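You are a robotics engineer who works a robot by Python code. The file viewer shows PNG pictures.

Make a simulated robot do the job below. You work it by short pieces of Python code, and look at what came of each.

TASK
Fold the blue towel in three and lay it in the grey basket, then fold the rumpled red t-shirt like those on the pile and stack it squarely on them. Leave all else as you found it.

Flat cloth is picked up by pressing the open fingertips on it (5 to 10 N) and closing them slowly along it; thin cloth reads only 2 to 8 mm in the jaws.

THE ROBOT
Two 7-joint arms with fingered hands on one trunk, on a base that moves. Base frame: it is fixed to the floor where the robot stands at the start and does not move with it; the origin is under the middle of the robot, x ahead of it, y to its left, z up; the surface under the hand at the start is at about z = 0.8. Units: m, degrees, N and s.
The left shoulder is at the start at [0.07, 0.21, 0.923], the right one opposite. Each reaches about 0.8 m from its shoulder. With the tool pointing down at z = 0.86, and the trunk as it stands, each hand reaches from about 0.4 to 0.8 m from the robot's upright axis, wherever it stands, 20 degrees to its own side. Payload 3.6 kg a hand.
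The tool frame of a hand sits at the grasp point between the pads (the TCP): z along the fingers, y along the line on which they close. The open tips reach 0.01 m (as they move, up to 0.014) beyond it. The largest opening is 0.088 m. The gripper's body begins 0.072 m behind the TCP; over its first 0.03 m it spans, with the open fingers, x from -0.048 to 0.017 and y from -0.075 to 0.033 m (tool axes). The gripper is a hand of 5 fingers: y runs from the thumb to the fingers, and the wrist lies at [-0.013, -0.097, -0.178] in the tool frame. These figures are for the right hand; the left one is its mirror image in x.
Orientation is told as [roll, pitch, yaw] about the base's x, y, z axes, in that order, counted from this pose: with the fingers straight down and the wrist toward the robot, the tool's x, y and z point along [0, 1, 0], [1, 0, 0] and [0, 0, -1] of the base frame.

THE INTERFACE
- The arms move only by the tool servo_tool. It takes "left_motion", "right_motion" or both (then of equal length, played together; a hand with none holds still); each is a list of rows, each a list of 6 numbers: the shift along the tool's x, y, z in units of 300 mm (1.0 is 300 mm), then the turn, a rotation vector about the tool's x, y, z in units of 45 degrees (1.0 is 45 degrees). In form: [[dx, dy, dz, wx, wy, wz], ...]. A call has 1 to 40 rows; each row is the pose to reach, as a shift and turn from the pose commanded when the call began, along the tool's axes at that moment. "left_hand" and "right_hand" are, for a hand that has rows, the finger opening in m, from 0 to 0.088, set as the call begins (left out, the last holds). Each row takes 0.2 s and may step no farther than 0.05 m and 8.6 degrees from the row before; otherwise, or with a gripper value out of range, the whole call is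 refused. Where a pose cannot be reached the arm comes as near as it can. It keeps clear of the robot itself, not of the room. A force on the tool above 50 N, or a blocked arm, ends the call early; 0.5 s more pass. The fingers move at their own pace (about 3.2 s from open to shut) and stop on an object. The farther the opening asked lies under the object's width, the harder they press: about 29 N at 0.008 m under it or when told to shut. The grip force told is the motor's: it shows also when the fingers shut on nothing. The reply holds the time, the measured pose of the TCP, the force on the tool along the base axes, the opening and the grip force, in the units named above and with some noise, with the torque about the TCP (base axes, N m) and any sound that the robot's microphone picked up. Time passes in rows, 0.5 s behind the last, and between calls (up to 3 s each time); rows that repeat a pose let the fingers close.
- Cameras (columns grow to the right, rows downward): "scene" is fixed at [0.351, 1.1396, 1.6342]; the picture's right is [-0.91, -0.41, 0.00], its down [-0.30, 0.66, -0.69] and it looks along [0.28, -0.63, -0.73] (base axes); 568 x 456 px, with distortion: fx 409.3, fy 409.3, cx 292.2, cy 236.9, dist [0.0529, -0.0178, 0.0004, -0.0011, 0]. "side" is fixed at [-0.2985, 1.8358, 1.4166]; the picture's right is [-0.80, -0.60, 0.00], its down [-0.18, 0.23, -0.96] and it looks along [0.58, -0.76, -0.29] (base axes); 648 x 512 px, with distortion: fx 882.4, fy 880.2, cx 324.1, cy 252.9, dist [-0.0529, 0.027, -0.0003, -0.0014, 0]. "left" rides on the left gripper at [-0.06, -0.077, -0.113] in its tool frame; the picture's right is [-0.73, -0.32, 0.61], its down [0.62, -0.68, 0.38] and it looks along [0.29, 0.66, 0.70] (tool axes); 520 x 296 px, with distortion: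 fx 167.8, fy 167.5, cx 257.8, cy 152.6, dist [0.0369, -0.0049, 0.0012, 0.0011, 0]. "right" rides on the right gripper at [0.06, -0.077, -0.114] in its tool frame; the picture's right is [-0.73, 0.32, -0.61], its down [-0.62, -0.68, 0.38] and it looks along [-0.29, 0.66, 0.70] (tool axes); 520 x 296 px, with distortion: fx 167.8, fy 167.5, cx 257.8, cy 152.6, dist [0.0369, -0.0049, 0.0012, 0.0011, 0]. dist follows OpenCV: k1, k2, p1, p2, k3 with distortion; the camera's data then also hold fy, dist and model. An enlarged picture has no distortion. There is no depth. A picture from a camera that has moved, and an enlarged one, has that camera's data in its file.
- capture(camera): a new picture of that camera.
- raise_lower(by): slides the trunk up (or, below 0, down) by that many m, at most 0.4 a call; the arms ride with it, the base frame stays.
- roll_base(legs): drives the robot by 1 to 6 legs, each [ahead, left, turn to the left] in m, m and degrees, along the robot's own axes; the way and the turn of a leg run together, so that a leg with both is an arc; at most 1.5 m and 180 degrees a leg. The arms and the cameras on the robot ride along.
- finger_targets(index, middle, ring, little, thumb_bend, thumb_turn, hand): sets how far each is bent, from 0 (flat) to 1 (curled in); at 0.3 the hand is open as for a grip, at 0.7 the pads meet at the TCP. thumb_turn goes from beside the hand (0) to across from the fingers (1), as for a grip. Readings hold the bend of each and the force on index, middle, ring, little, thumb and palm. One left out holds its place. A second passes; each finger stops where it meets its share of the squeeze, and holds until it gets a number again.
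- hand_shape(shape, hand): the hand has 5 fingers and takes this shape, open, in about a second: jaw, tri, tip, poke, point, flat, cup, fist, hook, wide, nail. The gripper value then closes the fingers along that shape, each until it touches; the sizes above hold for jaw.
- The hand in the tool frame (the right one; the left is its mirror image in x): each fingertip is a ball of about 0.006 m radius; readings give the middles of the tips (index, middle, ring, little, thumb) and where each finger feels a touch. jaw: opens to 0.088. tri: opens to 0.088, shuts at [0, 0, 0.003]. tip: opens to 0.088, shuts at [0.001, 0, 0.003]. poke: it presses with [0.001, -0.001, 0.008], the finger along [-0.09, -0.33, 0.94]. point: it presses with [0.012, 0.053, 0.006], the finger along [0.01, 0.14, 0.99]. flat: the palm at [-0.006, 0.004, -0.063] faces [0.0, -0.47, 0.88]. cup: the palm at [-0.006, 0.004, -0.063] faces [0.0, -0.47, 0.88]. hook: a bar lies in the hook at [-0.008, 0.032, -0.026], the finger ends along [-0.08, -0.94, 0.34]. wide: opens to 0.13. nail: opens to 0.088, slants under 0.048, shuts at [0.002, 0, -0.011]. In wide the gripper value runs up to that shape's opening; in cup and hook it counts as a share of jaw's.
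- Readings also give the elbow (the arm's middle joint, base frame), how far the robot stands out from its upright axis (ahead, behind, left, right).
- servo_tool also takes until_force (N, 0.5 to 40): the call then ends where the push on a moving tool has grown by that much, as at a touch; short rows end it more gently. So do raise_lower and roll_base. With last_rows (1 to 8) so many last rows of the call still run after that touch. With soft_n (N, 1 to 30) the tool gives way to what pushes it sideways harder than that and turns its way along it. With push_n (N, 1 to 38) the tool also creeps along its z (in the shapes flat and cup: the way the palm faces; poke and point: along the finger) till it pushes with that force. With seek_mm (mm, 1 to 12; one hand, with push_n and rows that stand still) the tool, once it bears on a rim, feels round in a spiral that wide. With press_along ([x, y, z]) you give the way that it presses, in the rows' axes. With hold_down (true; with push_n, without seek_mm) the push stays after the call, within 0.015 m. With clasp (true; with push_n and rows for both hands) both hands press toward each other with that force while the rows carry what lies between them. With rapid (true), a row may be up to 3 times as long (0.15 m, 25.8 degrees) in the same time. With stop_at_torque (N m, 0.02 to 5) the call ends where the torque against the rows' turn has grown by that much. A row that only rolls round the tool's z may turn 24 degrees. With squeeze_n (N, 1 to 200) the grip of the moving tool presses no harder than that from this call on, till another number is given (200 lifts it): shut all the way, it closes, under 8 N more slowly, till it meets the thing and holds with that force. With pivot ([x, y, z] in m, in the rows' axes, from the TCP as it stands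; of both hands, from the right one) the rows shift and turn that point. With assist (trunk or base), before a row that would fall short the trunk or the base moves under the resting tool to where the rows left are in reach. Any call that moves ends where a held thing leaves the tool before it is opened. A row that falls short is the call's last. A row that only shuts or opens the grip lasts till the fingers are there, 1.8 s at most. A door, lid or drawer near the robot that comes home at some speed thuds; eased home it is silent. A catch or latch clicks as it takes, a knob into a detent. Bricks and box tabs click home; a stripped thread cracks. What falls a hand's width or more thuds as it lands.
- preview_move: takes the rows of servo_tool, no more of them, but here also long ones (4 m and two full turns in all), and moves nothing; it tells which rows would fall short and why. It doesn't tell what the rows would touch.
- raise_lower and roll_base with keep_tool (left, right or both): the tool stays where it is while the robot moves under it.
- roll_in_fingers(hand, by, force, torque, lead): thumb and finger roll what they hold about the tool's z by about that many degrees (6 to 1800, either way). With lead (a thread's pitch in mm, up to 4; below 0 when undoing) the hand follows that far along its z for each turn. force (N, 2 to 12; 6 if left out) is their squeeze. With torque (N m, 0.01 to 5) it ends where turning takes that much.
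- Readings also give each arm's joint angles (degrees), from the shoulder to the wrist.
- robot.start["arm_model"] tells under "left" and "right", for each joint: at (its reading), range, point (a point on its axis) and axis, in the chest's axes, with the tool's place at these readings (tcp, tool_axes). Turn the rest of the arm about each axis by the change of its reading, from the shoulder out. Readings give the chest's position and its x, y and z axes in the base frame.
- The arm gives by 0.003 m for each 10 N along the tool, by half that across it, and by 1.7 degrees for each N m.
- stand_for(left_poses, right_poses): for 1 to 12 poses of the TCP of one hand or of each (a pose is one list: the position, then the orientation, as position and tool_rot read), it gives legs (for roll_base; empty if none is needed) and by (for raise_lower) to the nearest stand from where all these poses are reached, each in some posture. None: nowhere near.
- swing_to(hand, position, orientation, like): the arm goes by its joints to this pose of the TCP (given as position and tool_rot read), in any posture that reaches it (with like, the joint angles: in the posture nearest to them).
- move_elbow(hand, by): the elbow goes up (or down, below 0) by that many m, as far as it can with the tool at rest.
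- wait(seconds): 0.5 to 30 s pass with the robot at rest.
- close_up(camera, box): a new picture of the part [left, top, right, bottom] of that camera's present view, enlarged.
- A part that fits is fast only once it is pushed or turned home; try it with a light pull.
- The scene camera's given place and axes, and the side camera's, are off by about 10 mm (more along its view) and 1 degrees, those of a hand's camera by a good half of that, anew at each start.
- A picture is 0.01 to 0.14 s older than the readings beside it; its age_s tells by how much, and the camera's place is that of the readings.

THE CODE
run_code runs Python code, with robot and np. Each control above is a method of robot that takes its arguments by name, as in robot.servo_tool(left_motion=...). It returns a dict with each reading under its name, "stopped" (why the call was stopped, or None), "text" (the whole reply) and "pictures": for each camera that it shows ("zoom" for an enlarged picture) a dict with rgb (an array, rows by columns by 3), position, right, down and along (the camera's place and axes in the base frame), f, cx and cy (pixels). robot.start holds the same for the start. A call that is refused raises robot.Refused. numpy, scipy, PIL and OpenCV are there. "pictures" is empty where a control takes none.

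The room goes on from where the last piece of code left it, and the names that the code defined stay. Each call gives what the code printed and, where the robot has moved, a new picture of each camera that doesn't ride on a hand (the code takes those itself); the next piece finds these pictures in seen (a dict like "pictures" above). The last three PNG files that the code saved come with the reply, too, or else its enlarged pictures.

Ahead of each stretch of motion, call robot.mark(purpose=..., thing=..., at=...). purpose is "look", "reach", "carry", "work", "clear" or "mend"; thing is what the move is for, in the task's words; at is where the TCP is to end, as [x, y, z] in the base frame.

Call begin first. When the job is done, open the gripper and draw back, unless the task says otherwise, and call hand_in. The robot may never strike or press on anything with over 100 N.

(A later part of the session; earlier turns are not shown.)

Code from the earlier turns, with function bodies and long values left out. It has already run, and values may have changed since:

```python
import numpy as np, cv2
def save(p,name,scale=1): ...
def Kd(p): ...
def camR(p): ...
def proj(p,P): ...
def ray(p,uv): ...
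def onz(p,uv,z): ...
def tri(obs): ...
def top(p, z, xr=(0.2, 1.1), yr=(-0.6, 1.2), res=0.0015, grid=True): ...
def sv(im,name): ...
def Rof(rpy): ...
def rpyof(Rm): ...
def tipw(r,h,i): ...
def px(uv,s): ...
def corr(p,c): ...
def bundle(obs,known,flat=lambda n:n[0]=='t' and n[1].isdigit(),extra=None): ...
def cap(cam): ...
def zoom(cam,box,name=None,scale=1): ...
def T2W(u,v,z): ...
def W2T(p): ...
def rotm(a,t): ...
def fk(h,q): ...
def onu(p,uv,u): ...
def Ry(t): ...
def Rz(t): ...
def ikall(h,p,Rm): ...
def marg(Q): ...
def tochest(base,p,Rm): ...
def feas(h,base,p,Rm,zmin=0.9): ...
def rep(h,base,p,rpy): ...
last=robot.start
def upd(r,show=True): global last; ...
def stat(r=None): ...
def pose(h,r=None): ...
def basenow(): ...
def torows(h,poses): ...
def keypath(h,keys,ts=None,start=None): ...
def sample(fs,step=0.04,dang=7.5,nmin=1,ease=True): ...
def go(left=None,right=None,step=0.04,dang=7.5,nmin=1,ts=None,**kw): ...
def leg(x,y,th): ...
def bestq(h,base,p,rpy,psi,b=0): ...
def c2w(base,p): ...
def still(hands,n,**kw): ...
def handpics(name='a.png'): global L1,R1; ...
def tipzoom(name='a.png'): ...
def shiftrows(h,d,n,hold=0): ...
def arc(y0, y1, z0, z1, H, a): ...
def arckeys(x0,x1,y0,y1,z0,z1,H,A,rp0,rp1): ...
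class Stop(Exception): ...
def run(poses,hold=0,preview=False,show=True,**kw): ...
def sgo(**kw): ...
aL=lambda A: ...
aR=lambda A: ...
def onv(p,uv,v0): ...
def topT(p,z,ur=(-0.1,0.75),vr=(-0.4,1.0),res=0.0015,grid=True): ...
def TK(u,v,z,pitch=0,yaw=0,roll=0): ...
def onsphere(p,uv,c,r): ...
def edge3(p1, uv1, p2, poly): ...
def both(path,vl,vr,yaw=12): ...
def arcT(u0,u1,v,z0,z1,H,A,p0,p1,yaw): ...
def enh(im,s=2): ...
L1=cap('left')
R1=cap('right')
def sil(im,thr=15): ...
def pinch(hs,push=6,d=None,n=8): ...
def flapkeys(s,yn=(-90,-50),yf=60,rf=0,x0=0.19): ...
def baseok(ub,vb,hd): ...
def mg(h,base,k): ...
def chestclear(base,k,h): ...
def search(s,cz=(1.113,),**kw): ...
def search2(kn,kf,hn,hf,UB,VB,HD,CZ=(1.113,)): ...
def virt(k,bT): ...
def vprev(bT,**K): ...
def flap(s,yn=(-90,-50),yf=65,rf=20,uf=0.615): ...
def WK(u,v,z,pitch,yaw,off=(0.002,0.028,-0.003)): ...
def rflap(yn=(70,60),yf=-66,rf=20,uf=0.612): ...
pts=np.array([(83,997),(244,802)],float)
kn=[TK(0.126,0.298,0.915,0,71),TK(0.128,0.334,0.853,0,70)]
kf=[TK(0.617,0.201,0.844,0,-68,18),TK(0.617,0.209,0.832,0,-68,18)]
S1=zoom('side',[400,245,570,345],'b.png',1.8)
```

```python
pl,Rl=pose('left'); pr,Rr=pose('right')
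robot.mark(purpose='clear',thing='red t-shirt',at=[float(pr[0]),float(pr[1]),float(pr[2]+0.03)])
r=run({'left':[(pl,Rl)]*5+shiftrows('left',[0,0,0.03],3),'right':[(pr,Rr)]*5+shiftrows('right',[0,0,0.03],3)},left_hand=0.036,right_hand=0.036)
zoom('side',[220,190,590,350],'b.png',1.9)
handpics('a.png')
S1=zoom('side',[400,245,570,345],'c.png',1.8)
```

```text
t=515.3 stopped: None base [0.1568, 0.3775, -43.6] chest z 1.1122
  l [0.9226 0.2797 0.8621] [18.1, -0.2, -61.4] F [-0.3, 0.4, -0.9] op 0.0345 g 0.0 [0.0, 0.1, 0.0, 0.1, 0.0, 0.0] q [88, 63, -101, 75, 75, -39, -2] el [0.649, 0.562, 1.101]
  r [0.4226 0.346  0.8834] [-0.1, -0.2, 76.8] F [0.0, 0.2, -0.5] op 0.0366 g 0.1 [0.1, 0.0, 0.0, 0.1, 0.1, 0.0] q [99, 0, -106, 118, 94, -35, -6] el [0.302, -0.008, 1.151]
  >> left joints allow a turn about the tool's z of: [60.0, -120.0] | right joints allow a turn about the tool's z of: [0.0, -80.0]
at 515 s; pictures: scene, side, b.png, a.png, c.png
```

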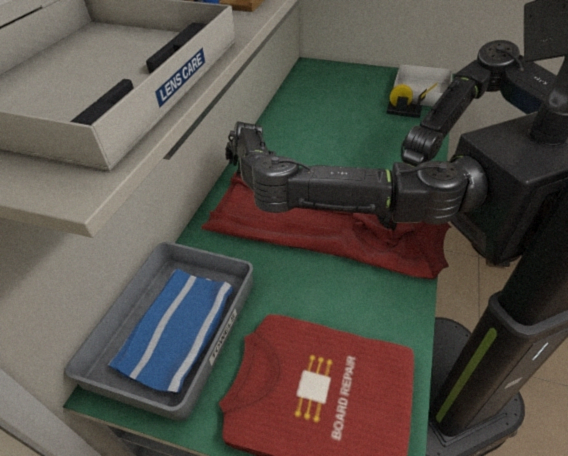

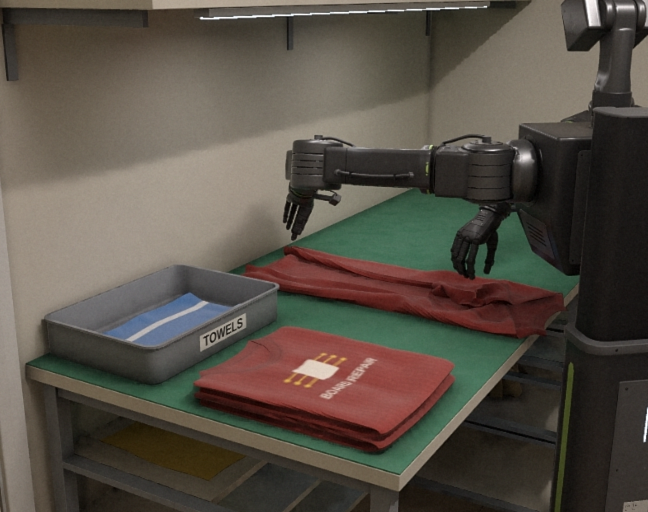

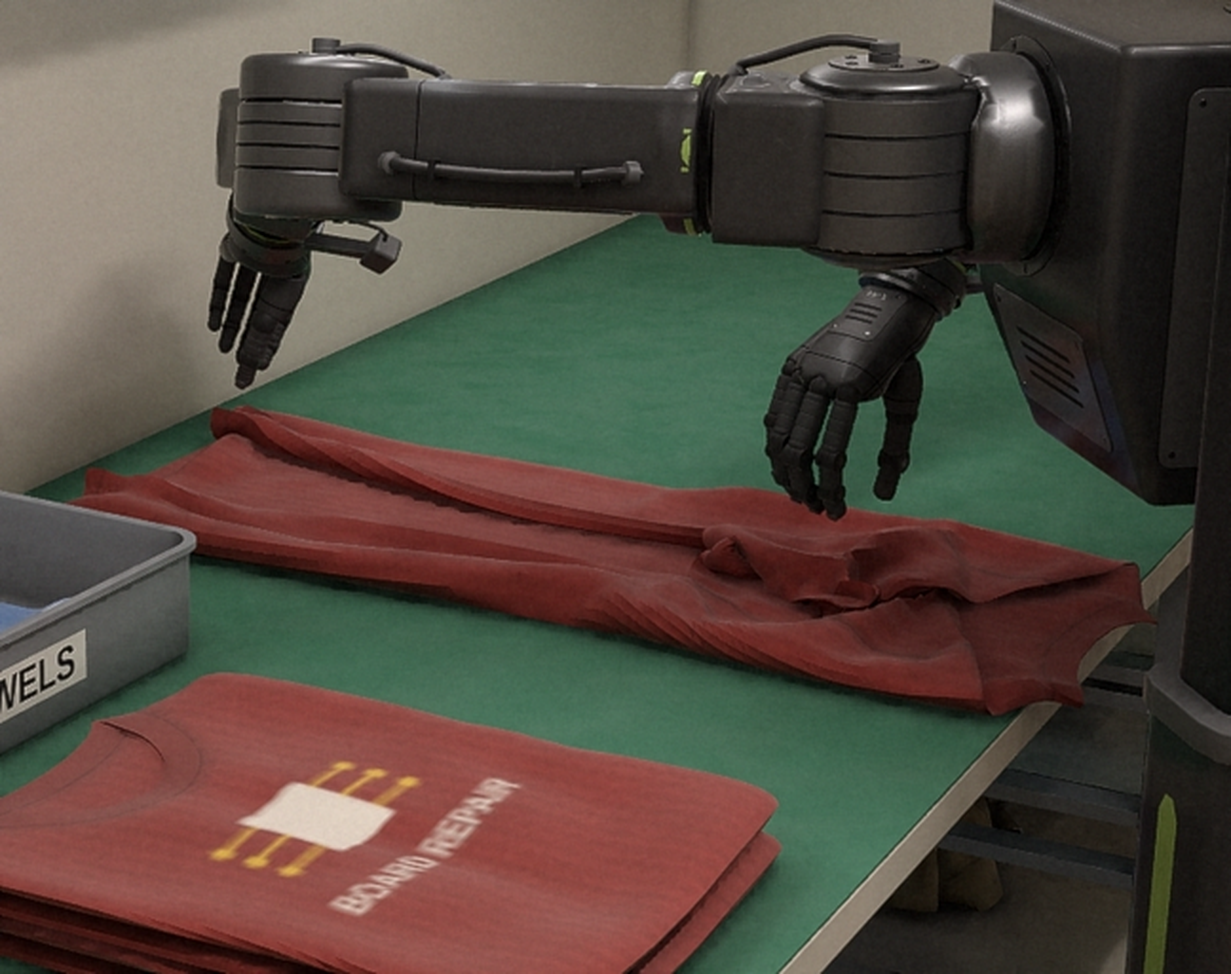

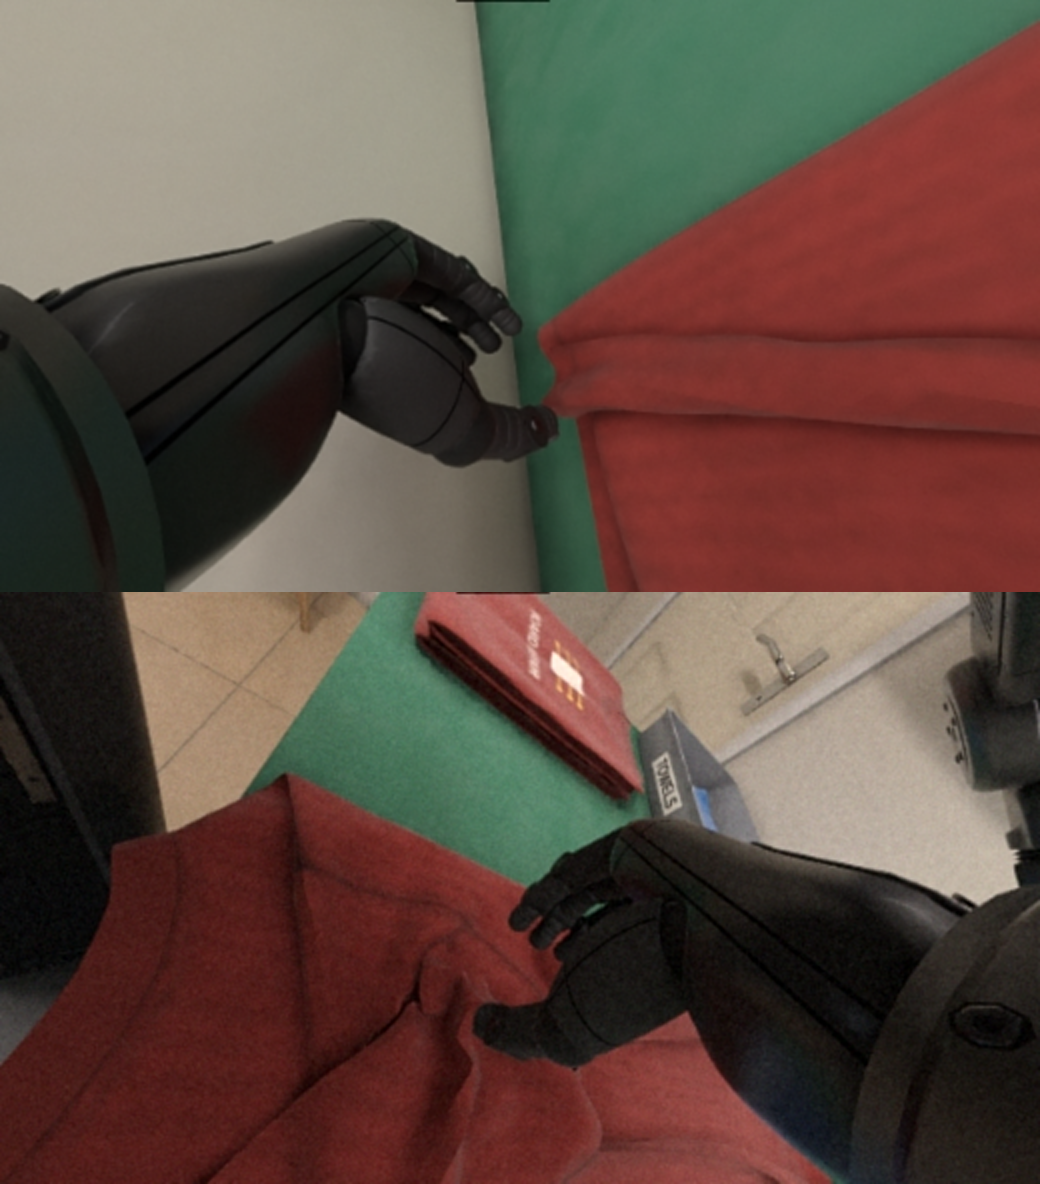

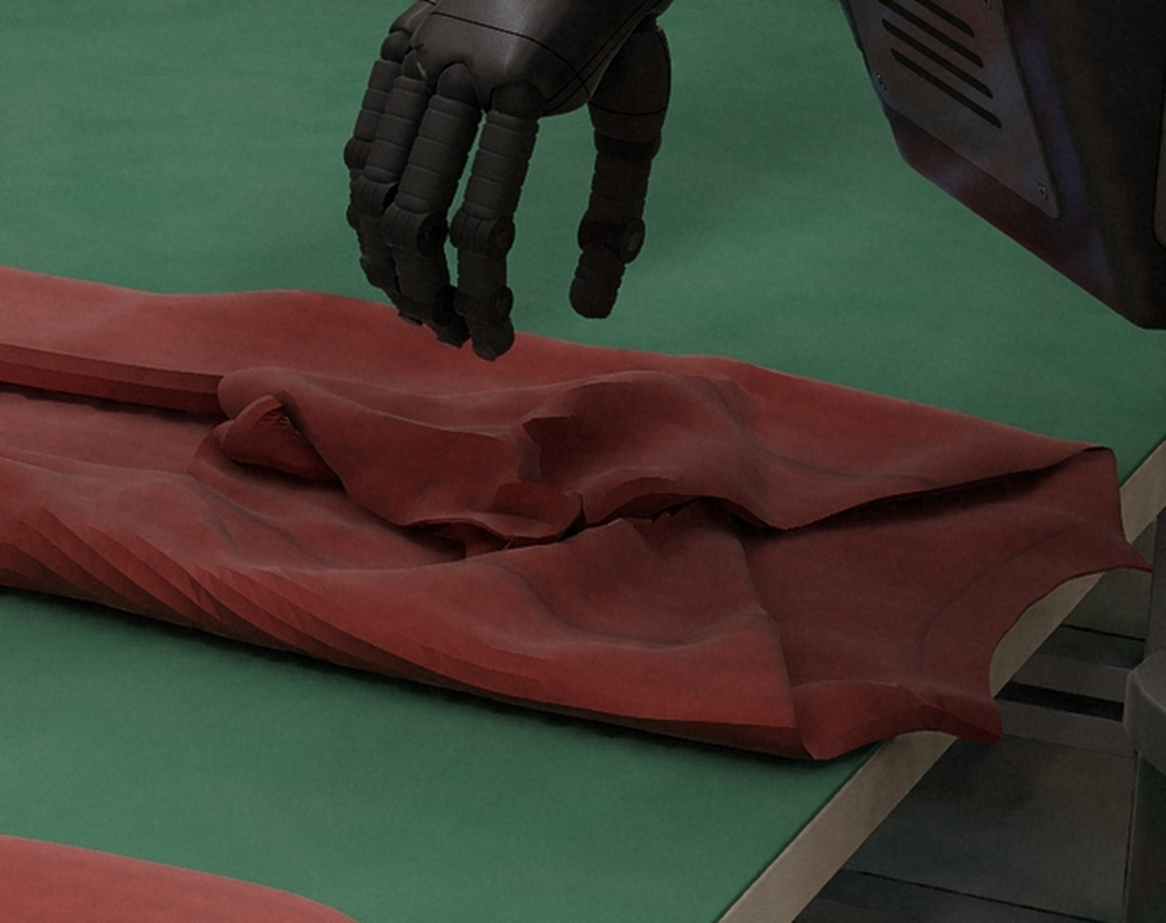

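```python
print(last['stands out'] if 'stands out' in last else None)
for ub in(-0.14,-0.125,-0.11,-0.095):
    for cz in(1.113,1.06,1.02):
        w=T2W(ub,0.30,0); base=(w[0],w[1],6.7,cz)
        out=[]
        for pit in(3,0,-4):
            out.append([round(float(mg('right',base,TK(0.625,0.195,0.815,pit,y))),1) for y in(0,8,16,25)])
        print(ub,cz,out)
Cc=zoom('scene',[410,200,568,456],'a.png',1.7)
Sc=zoom('side',[500,90,648,420],'b.png',1.7)
```

```text
[0.68, 0.27, 0.54, 0.27]
-0.14 1.113 [[-99.0, -99.0, -99.0, -99.0], [-99.0, -99.0, -99.0, -99.0], [-99.0, -99.0, -99.0, -99.0]]
-0.14 1.06 [[-99.0, -99.0, -99.0, -99.0], [-99.0, -99.0, -99.0, -99.0], [3.1, 0.2, -99.0, -99.0]]
-0.14 1.02 [[-99.0, -99.0, -99.0, -99.0], [-99.0, -99.0, -99.0, -99.0], [11.1, 10.1, 2.7, -99.0]]
-0.125 1.113 [[-99.0, -99.0, -99.0, -99.0], [-99.0, -99.0, -99.0, -99.0], [14.0, 13.2, 8.4, -99.0]]
-0.125 1.06 [[-99.0, -99.0, -99.0, -99.0], [11.1, 9.9, 3.2, -99.0], [23.2, 22.8, 20.0, 12.8]]
-0.125 1.02 [[-99.0, -99.0, -99.0, -99.0], [15.4, 14.5, 10.3, -99.0], [26.2, 25.8, 23.3, 17.3]]
-0.11 1.113 [[7.6, 5.8, -99.0, -99.0], [18.8, 18.1, 14.9, 5.6], [27.5, 27.1, 24.8, 19.4]]
-0.11 1.06 [[18.5, 17.7, 14.5, 5.6], [26.1, 25.6, 23.3, 18.0], [33.6, 33.3, 31.4, 27.1]]
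-0.11 1.02 [[21.3, 20.5, 17.8, 11.1], [28.5, 28.1, 25.9, 21.2], [34.2, 35.6, 33.8, 29.8]]
-0.095 1.113 [[24.5, 23.9, 21.6, 16.4], [30.4, 30.0, 28.1, 23.9], [36.6, 36.4, 34.7, 30.9]]
-0.095 1.06 [[30.4, 29.9, 28.0, 24.0], [34.0, 35.4, 33.8, 30.2], [35.2, 38.7, 40.0, 36.6]]
-0.095 1.02 [[30.6, 31.5, 30.1, 26.3], [31.2, 34.5, 35.7, 32.3], [33.1, 35.6, 39.1, 38.7]]
at 515 s; pictures: a.png, b.png
```

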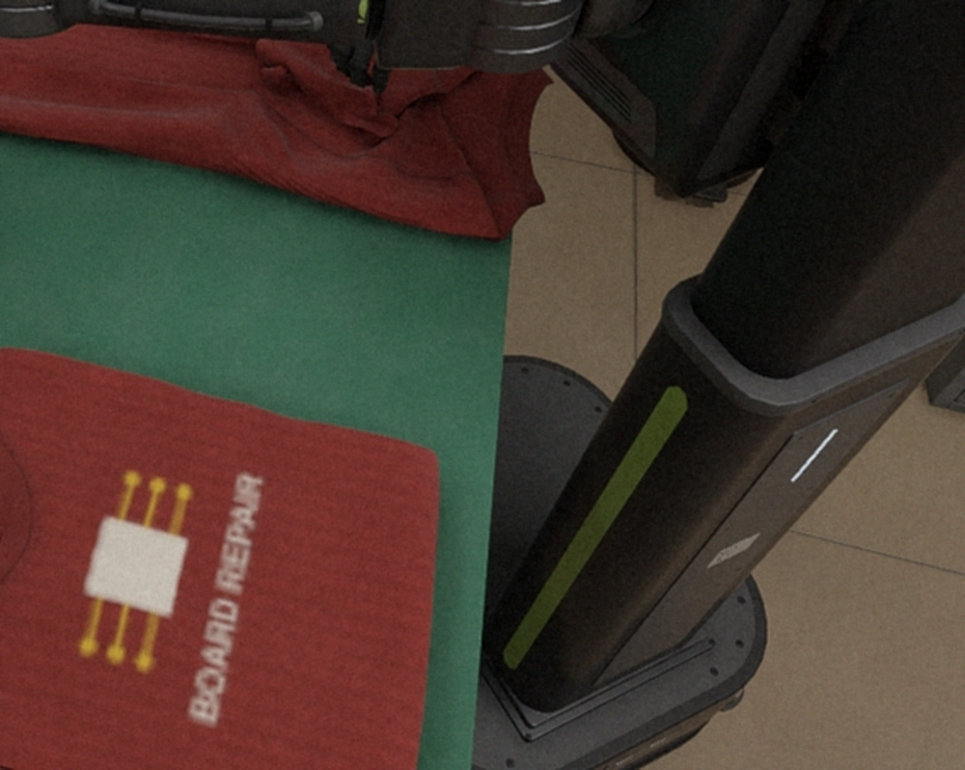

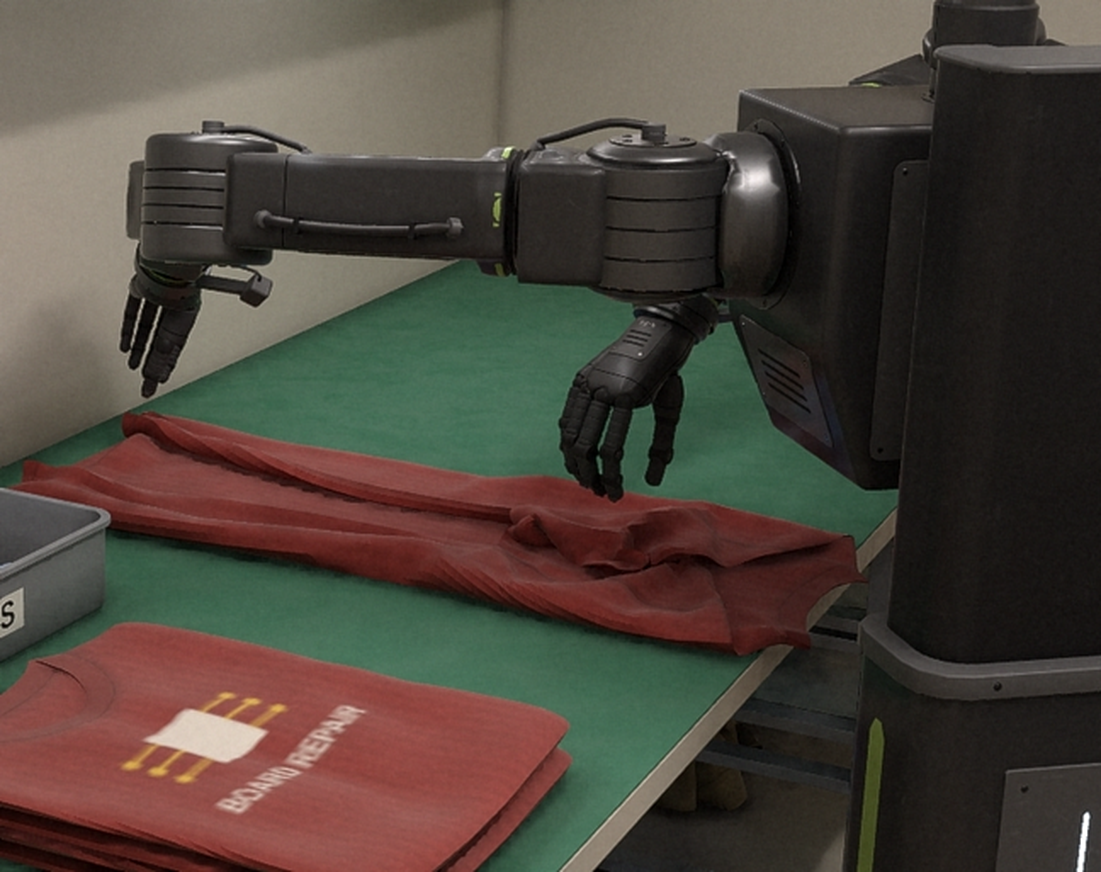

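```python
b=last['robot x, y, heading']
def inbase(X): 
    return Rz(-np.radians(b[2]))@(np.array(X)-[b[0],b[1],0])
for nm,c,s_ in[('front-left top',(668,295),(860,622)),('rear-left top',(765,398),(930,668))]:
    X,res=tri([(Cc,np.array(c)/1.7),(Sc,np.array(s_)/1.7)]); print(nm,np.round(inbase(X),3),np.round(W2T(X),3),res)
X,res=tri([(Cc,np.array((688,197))/1.7),(Sc,np.array((868,488))/1.7)]); print('chest bottom corner',np.round(inbase(X),3),res)
```

```text
front-left top [-0.067  0.106  0.878] [-0.093  0.514  0.878] [array([-1.9,  0.9]), array([ 1.8, -1.1])]
rear-left top [-0.161  0.107  0.885] [-0.152  0.588  0.885] [array([-0.6,  0.3]), array([ 0.5, -0.3])]
chest bottom corner [-0.041  0.097  0.958] [array([-0.7,  0.3]), array([ 0.5, -0.3])]
at 515 s; pictures: none, as the robot has not moved
```

```python
bT=(-0.085,0.30,0)
print([baseok(-0.13+0.045*a+0.015*np.sin(np.pi*a)*sg,0.395-0.095*a,-51+51*a) for sg in(1,-1) for a in np.linspace(0,1,7)])
kl0=TK(0.585,0.403,0.91,0,-8); kr0=TK(0.585,0.195,0.91,0,8)
a=virt(kr0,bT); b=virt(kl0,bT)
print(W2T(a[0]),a[1],W2T(b[0]),b[1])
r=go(preview=True,left=[b],right=[a])
r=vprev(bT,**both([(0.585,0.91,0),(0.627,0.86,2),(0.627,0.812,2),(0.61,0.90,-3),(0.56,1.0,-12),(0.48,1.07,-20)],0.403,0.195,8))
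r=vprev((-0.41,0.30,0),**both([(0.16,1.07,-20),(0.08,1.0,-12),(0.03,0.91,-5),(0.015,0.84,0)],0.403,0.195,8))
r=vprev((-0.38,0.30,0),**both([(0.16,1.07,-20),(0.08,1.0,-12),(0.03,0.91,-5),(0.015,0.84,0)],0.403,0.195,8))
```

```text
[True, True, True, True, True, True, True, True, True, True, True, True, True, True]
[ 0.2152 -0.187   0.91  ] [0, 0, -35.6] [ 0.3753 -0.0541  0.91  ] [0, 0, -51.6]
16 rows: every row is in reach
10 rows: every row is in reach
9 rows: every row is in reach
9 rows: every row is in reach
at 515 s; pictures: scene, side
```

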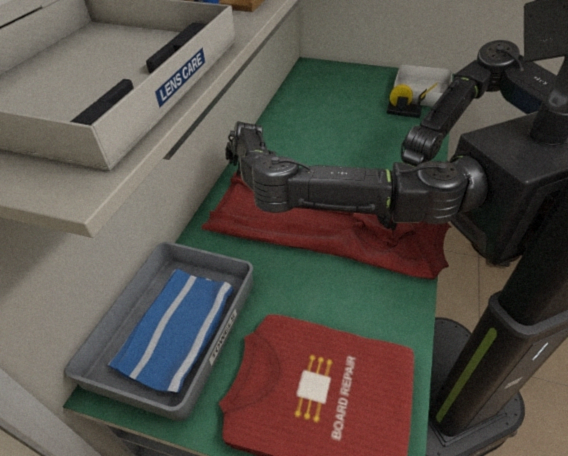

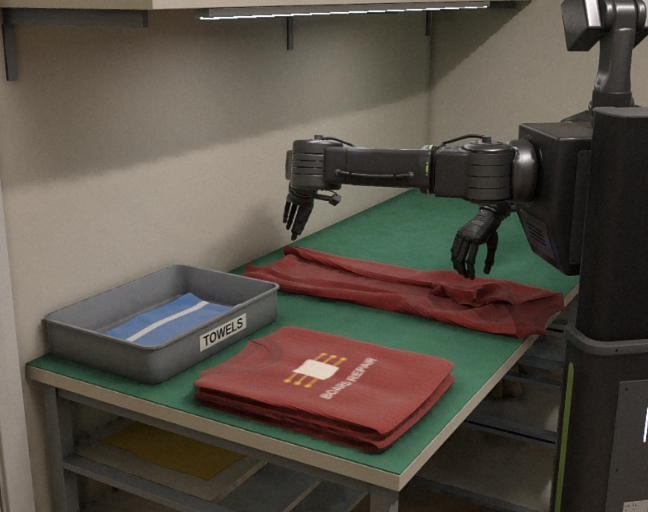

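```python
robot.mark(purpose='reach',thing='red t-shirt',at=[float(x) for x in kr0[0]])
r=go(left=[b],right=[a],left_hand=0.052,right_hand=0.052,step=0.042)
z1=zoom('scene',[170,120,470,320]); sv(topT(z1,0.81,(-0.08,0.72),(0.0,0.55),0.0008),'c.png')
w=T2W(bT[0],bT[1],0)
r=upd(robot.roll_base(legs=[leg(w[0],w[1],6.7+bT[2])]))
print(W2T(pose('left')[0]),W2T(pose('right')[0]))
handpics('a.png')
zoom('side',[200,190,570,350],'b.png',1.9)
```

```text
t=519.6 stopped: None base [0.1568, 0.3775, -43.6] chest z 1.1151
  l [ 0.7138 -0.0107  0.909 ] [0.3, 0.0, -51.4] F [0.0, 1.1, 0.2] op 0.0531 g 0.0 [0.1, 0.1, 0.0, 0.1, 0.1, 0.0] q [90, 26, -96, 74, 65, -58, 48] el [0.635, 0.366, 1.114]
  r [ 0.5677 -0.1614  0.9112] [-0.1, 0.1, -35.6] F [-0.3, 0.2, 0.2] op 0.0504 g 0.0 [0.0, 0.0, 0.1, 0.1, 0.0, 0.1] q [101, 25, -113, 75, 75, -48, 52] el [0.195, -0.094, 1.159]
  >> left joints allow a turn about the tool's z of: [70.0, -70.0] | right joints allow a turn about the tool's z of: [70.0, -70.0]
t=522.1 stopped: None base [0.2146, 0.2933, 6.1] chest z 1.1151
  l [0.8732 0.4657 0.9087] [0.2, 0.1, -1.7] F [-1.0, -0.1, -0.5] op 0.0531 g 0.1 [0.0, 0.0, 0.0, 0.0, 0.1, 0.1] q [90, 26, -96, 74, 65, -58, 48] el [0.535, 0.649, 1.114]
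  r [0.8938 0.2568 0.9109] [-0.2, 0.2, 14.1] F [-0.6, 0.0, 0.0] op 0.0504 g 0.0 [0.0, 0.0, 0.0, 0.0, 0.0, 0.0] q [101, 25, -113, 75, 75, -48, 52] el [0.601, 0.016, 1.16]
[0.5899 0.3996 0.9087] [0.5859 0.1897 0.9109]
at 522 s; pictures: scene, side, c.png, a.png, b.png
```

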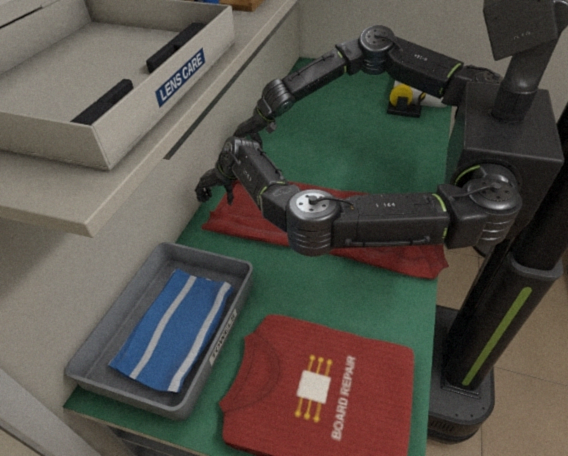

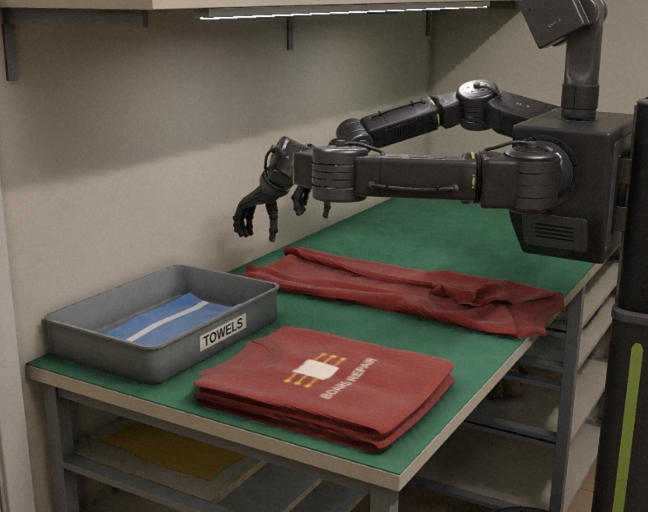

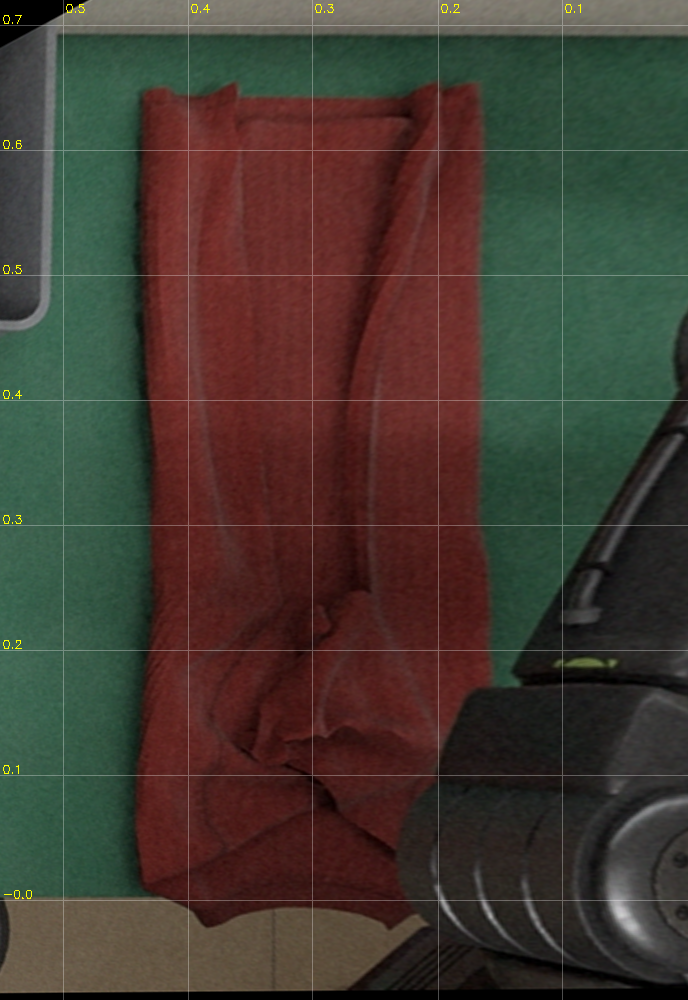

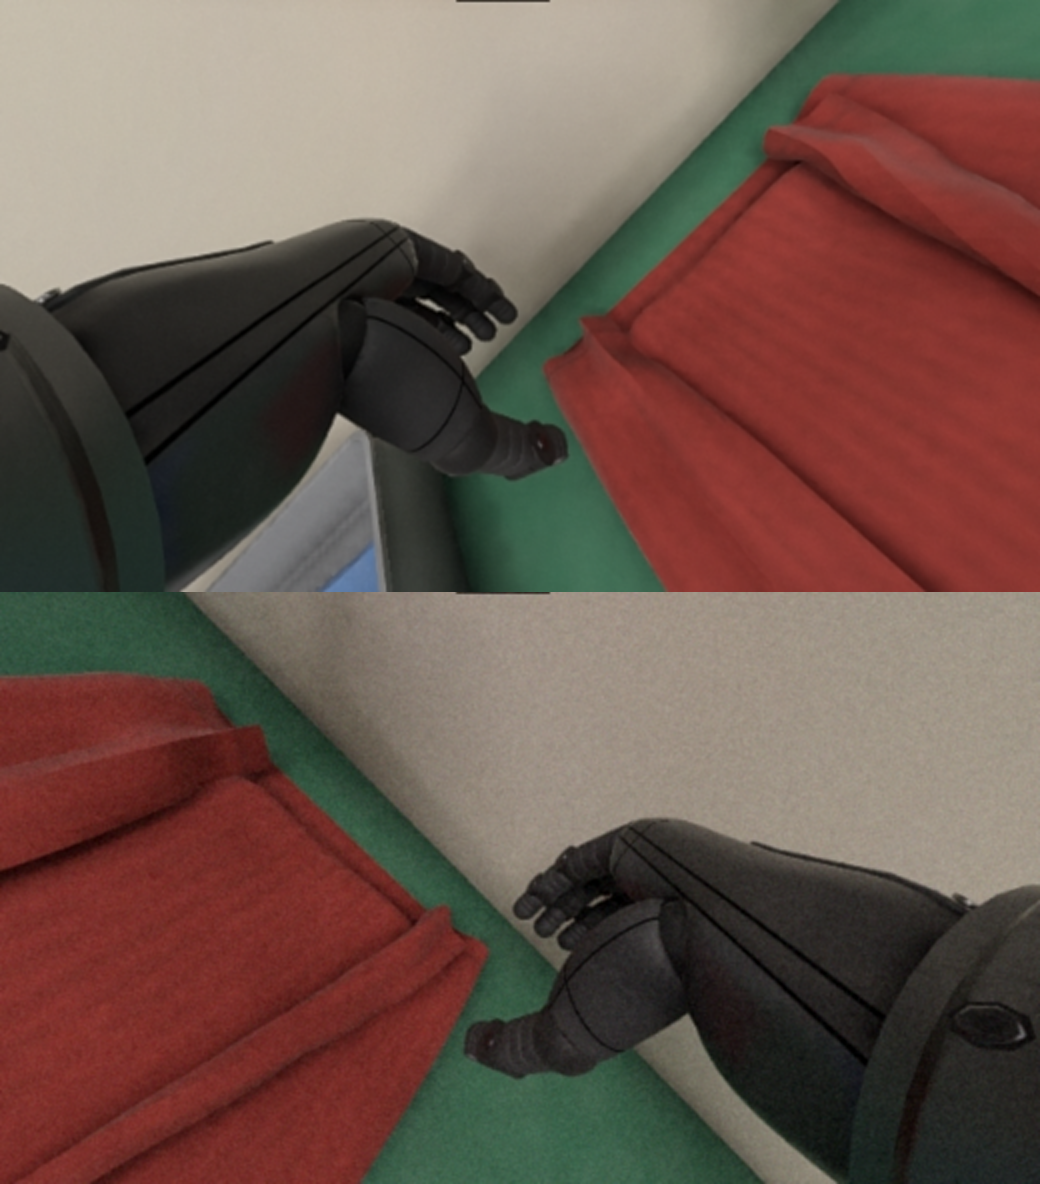

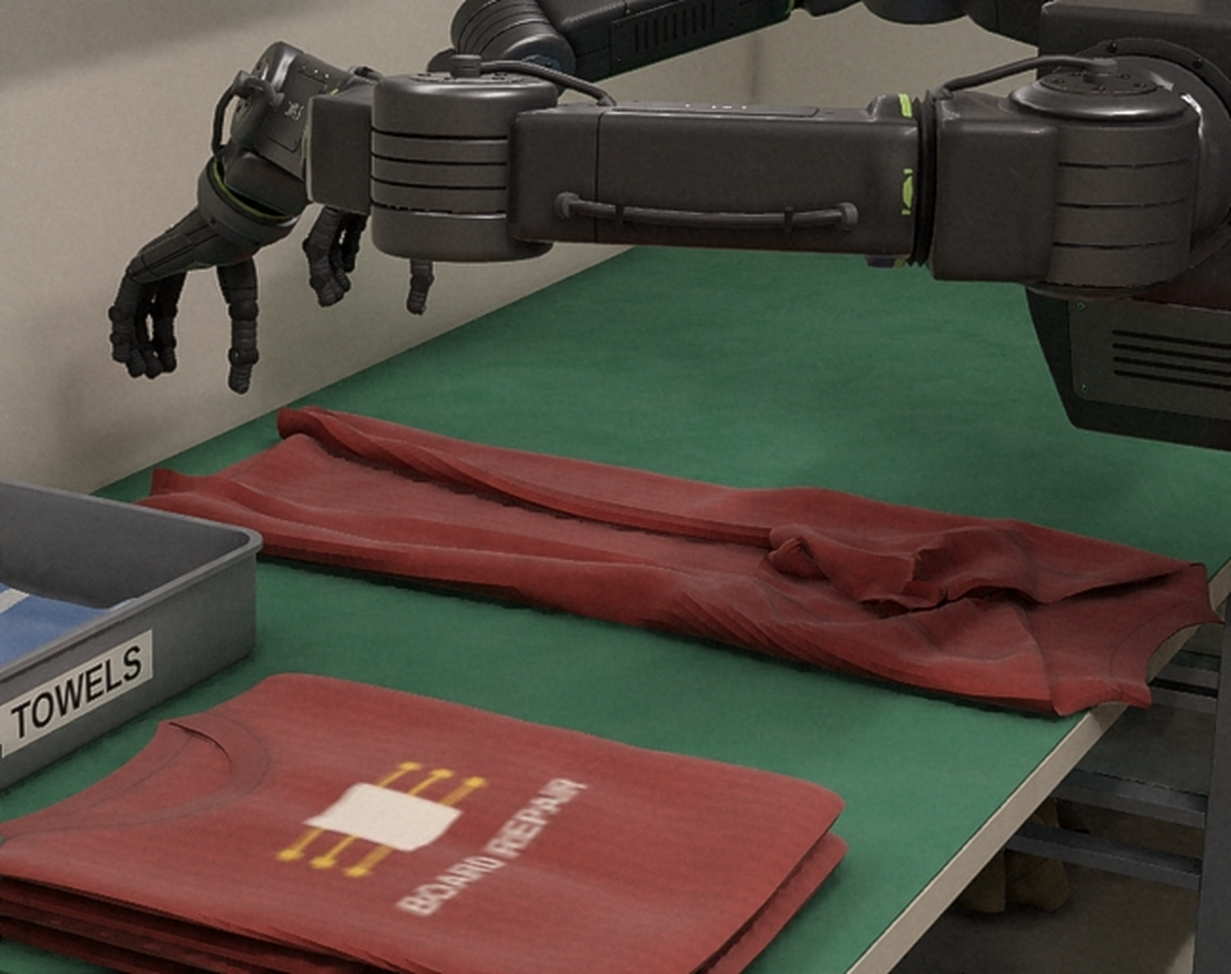

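```python
def LR(a,b): 
    X,res=tri([(L1,np.array(a)/2),(R1,(np.array(b)-[0,592])/2)]); return np.round(W2T(X),4),res
print('left flap tip',LR((582,317),(260,727)))
print('left outer',LR((545,368),(207,684)))
print('right flap tip',LR((767,130),(447,906)))
print('right outer',LR((826,77),(488,948)))
print('hem L',np.round(W2T(onz(L1,np.array([(612,311),(690,238),(765,166)])/2,0.802)),4))
print('hem R',np.round(W2T(onz(R1,(np.array([(275,766),(350,835),(425,910)])-[0,592])/2,0.802)),4))
print('wall',np.round(W2T(onz(L1,np.array([(520,335),(830,5)])/2,0.80)),4),np.round(W2T(onz(R1,(np.array([(200,602),(750,1168)])-[0,592])/2,0.80)),4))
Lz=zoom('left',[250,130,370,230],'a.png',1.8); Rz_=zoom('right',[160,130,280,230],'b.png',1.8)
```

```text
left flap tip (array([0.6416, 0.3733, 0.8279]), [array([-0.3, -0.3]), array([-0.4,  0.3])])
left outer (array([0.6534, 0.425 , 0.8013]), [array([-1.2, -1.3]), array([-1.9,  1.1])])
right flap tip (array([0.6451, 0.2187, 0.8251]), [array([0., 0.]), array([ 0., -0.])])
right outer (array([0.6523, 0.1711, 0.8122]), [array([-0.3, -0.2]), array([-0.2,  0.2])])
hem L [[0.6442 0.357  0.802 ]
 [0.6428 0.2856 0.802 ]
 [0.6428 0.2251 0.802 ]]
hem R [[0.6461 0.3638 0.802 ]
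 [0.6471 0.3016 0.802 ]
 [0.6446 0.2266 0.802 ]]
wall [[0.6935 0.427  0.8   ]
 [0.7004 0.1099 0.8   ]] [[ 0.7029  0.4854  0.8   ]
 [ 0.6977 -0.2304  0.8   ]]
at 522 s; pictures: a.png, b.png
```

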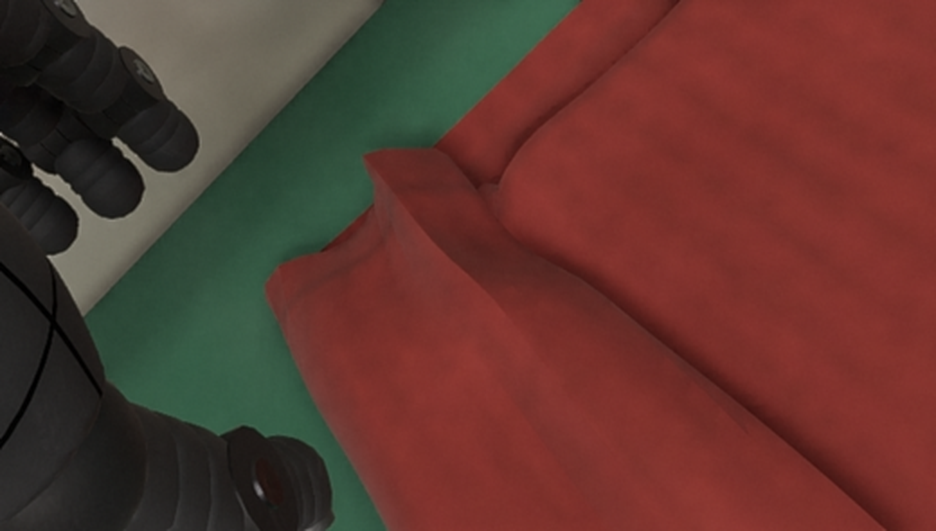

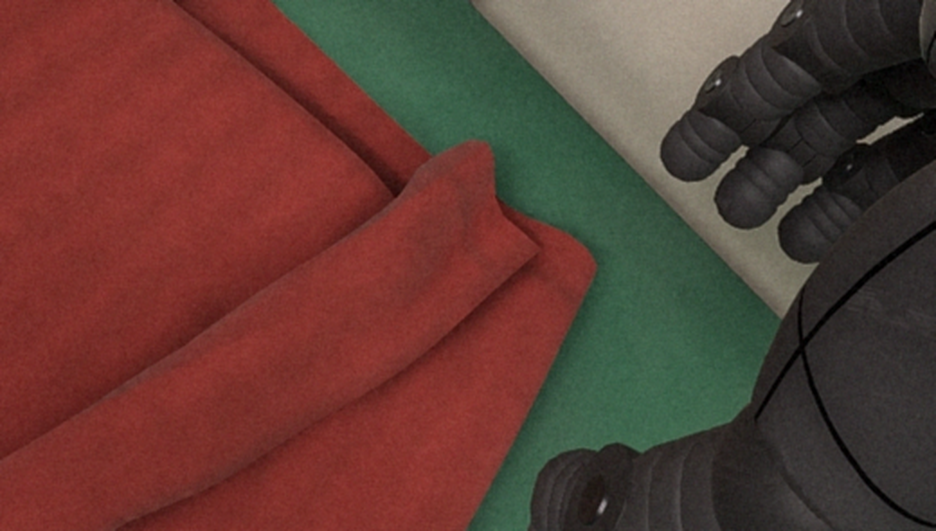

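```python
kl=[TK(0.625,0.403,0.862,3,-8),TK(0.631,0.403,0.818,4,-8)]; kr=[TK(0.625,0.2,0.864,4,8),TK(0.632,0.2,0.82,5.5,8)]
robot.mark(purpose='reach',thing='red t-shirt',at=[float(x) for x in kr[-1][0]])
r=sgo(left=kl,right=kr,step=0.018,left_hand=0.047,right_hand=0.047)
for h in('left','right'):
    p,Rm=pose(h); print(h,np.round(W2T(p),4)); print(np.round([W2T(p+Rm@np.array(t)) for t in last[h+'_fingertips']],4))
tipzoom('a.png')
zoom('side',[220,210,340,300],'b.png',1.7)
```

```text
7 rows: every row is in reach
t=524.9 stopped: None base [0.2145, 0.2934, 6.0] chest z 1.1151
  l [0.9129 0.4731 0.8187] [0.2, 4.0, -1.5] F [-0.4, 0.4, 0.4] op 0.0468 g 0.0 [0.0, 0.0, 0.0, 0.0, 0.1, 0.0] q [80, 13, -93, 44, 70, -50, 32] el [0.554, 0.583, 1.061]
  r [0.9376 0.2731 0.8207] [0.2, 5.3, 14.8] F [0.1, 0.1, -0.3] op 0.0462 g 0.0 [0.0, 0.0, 0.0, 0.1, 0.0, 0.1] q [85, 9, -107, 38, 86, -46, 27] el [0.611, 0.102, 1.079]
  >> left joints allow a turn about the tool's z of: [20.0, -40.0] | right joints allow a turn about the tool's z of: [30.0, -20.0]
left [0.6301 0.4023 0.8187]
[[0.6579 0.3929 0.8122]
 [0.6599 0.4072 0.8142]
 [0.6631 0.4204 0.8163]
 [0.6685 0.4337 0.8267]
 [0.6002 0.4067 0.8189]]
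right [0.6313 0.2008 0.8207]
[[0.6594 0.2099 0.8152]
 [0.6612 0.1964 0.8148]
 [0.6643 0.1824 0.818 ]
 [0.6689 0.1689 0.8284]
 [0.6013 0.1971 0.8213]]
at 525 s; pictures: scene, side, a.png, b.png
```

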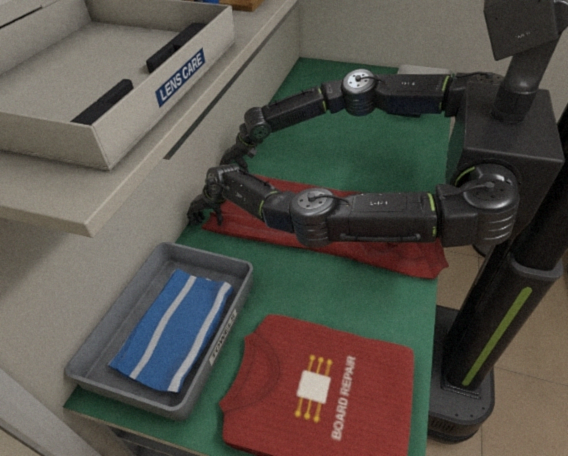

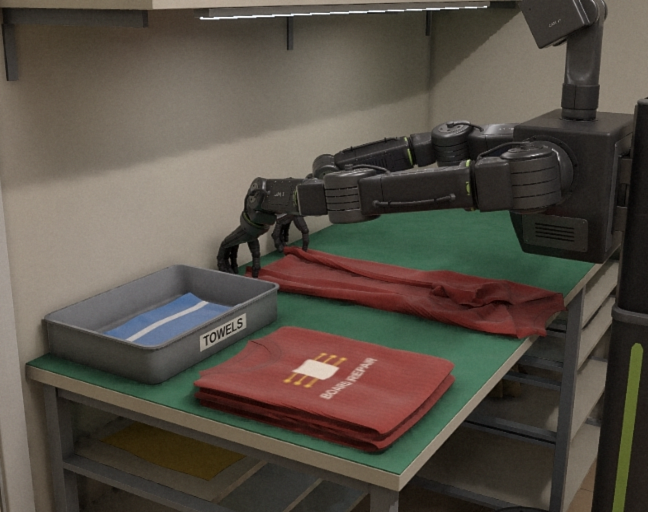

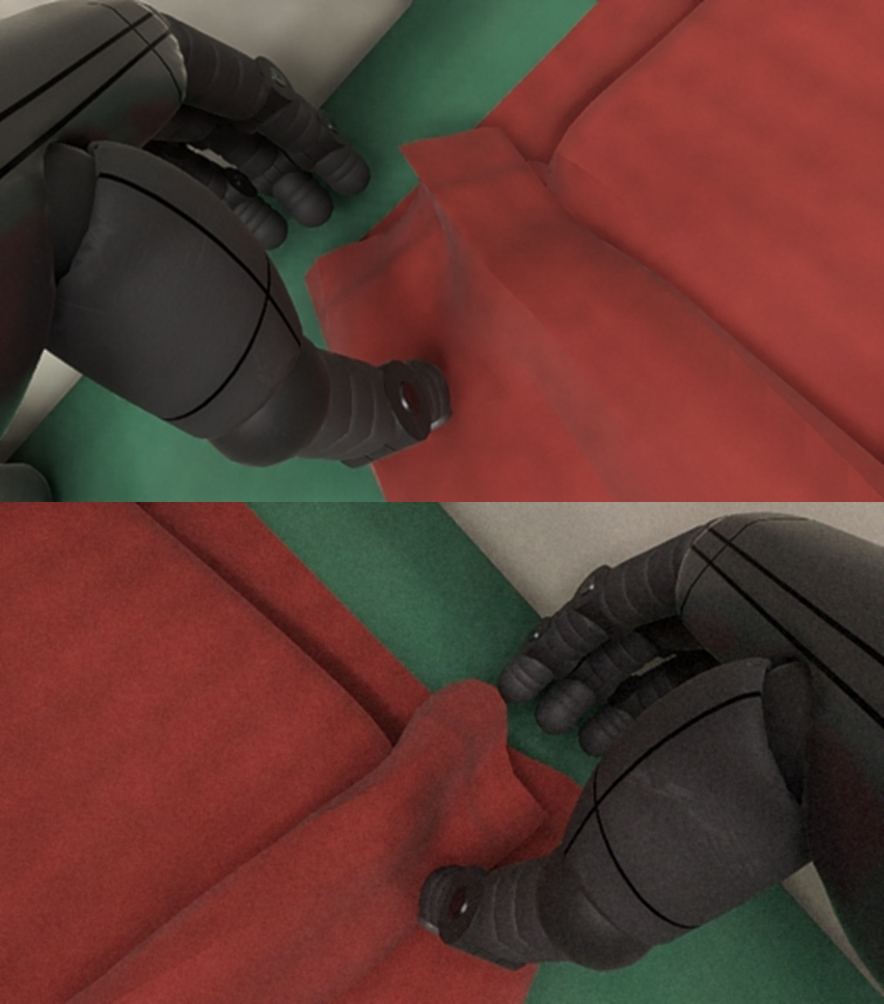

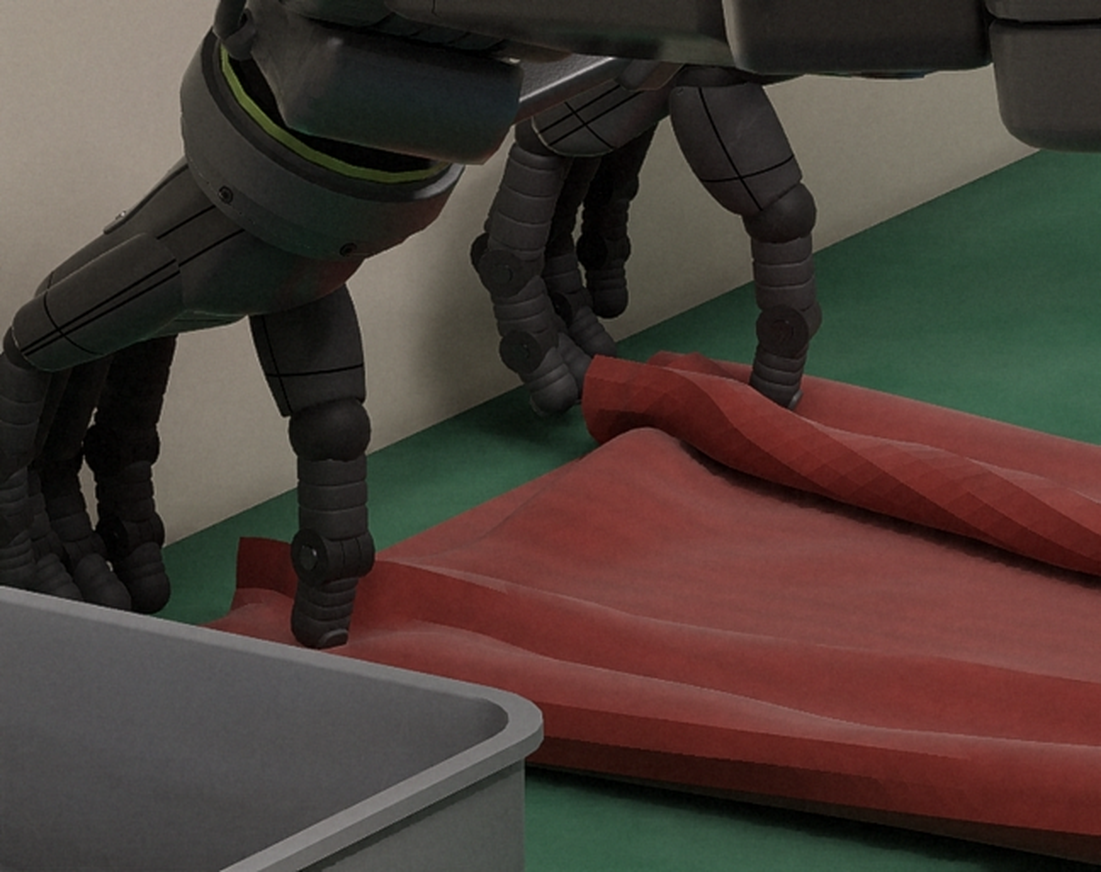

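```python
robot.mark(purpose='work',thing='red t-shirt',at=[float(x) for x in TK(0.631,0.2,0.813)[0]])
def press_pinch(K,push,n=8):
    ps={}
    for h,k in K.items():
        p,Rm=pose(h); Rk=Rof(k[1]); ps[h]=[((p+k[0])/2,Rk),(np.array(k[0]),Rk)]+[(np.array(k[0]),Rk)]*2
    run(ps,push_n=push,show=False)
    for h in K:
        p,Rm=pose(h); print(h,np.round(W2T(p),4),last[h+'_ft_force'],last[h+'_finger forces']); print(np.round([W2T(p+Rm@np.array(t))[2] for t in last[h+'_fingertips']],4))
    return run({h:shiftrows(h,[0,0,0],n,1) for h in K},push_n=push,**{h+'_hand':0.0 for h in K})
try:
    r=press_pinch({'left':TK(0.630,0.4025,0.8145,2.5,-8),'right':TK(0.631,0.2008,0.8165,4.5,8)},5)
except Stop as e: print(e)
for h in('left','right'):
    p,Rm=pose(h); print(h,np.round(W2T(p),4)); print(np.round([W2T(p+Rm@np.array(t)) for t in last[h+'_fingertips']],4))
tipzoom('a.png')
zoom('side',[220,210,340,300],'b.png',1.7)
```

```text
left [0.6294 0.4023 0.8143] [0.4, 0.3, 5.1] [0.0, 0.0, 0.0, 0.0, 0.0, 0.1]
[0.8086 0.8105 0.8124 0.8228 0.8119]
right [0.6304 0.2003 0.8118] [0.6, -0.8, 6.1] [3.7, 0.8, 0.0, 0.1, 0.0, 0.0]
[0.8067 0.8064 0.8098 0.8203 0.8119]
t=530.9 stopped: None base [0.2145, 0.2934, 6.0] chest z 1.1151
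  l [0.9114 0.4738 0.8125] [-0.4, 2.4, -1.1] F [-1.2, 0.8, 5.1] op 0.0 g 28.8 [0.0, 0.0, 0.0, 0.1, 0.0, 0.0] q [79, 14, -93, 46, 68, -48, 34] el [0.552, 0.589, 1.056]
  r [0.9356 0.2724 0.8115] [-0.2, 4.7, 14.8] F [-2.1, -0.3, 5.4] op 0.0 g 29.1 [0.1, 0.0, 0.0, 0.0, 0.0, 0.1] q [84, 9, -107, 38, 85, -44, 28] el [0.61, 0.102, 1.073]
  >> left_mean force: [-1.37, 0.79, 4.89] | right_mean force: [-2.18, -0.25, 5.38] | left joints allow a turn about the tool's z of: [30.0, -40.0] | right joints allow a turn about the tool's z of: [30.0, -20.0]
left [0.6287 0.4032 0.8125]
[[0.627  0.399  0.8109]
 [0.6292 0.4135 0.8093]
 [0.6306 0.4268 0.8123]
 [0.6338 0.4385 0.8226]
 [0.6178 0.4046 0.8105]]
right [0.6293 0.2004 0.8115]
[[0.6267 0.2049 0.8098]
 [0.6284 0.1916 0.8088]
 [0.6316 0.1767 0.8099]
 [0.6362 0.1647 0.8224]
 [0.6143 0.1991 0.8101]]
at 531 s; pictures: scene, side, a.png, b.png
```

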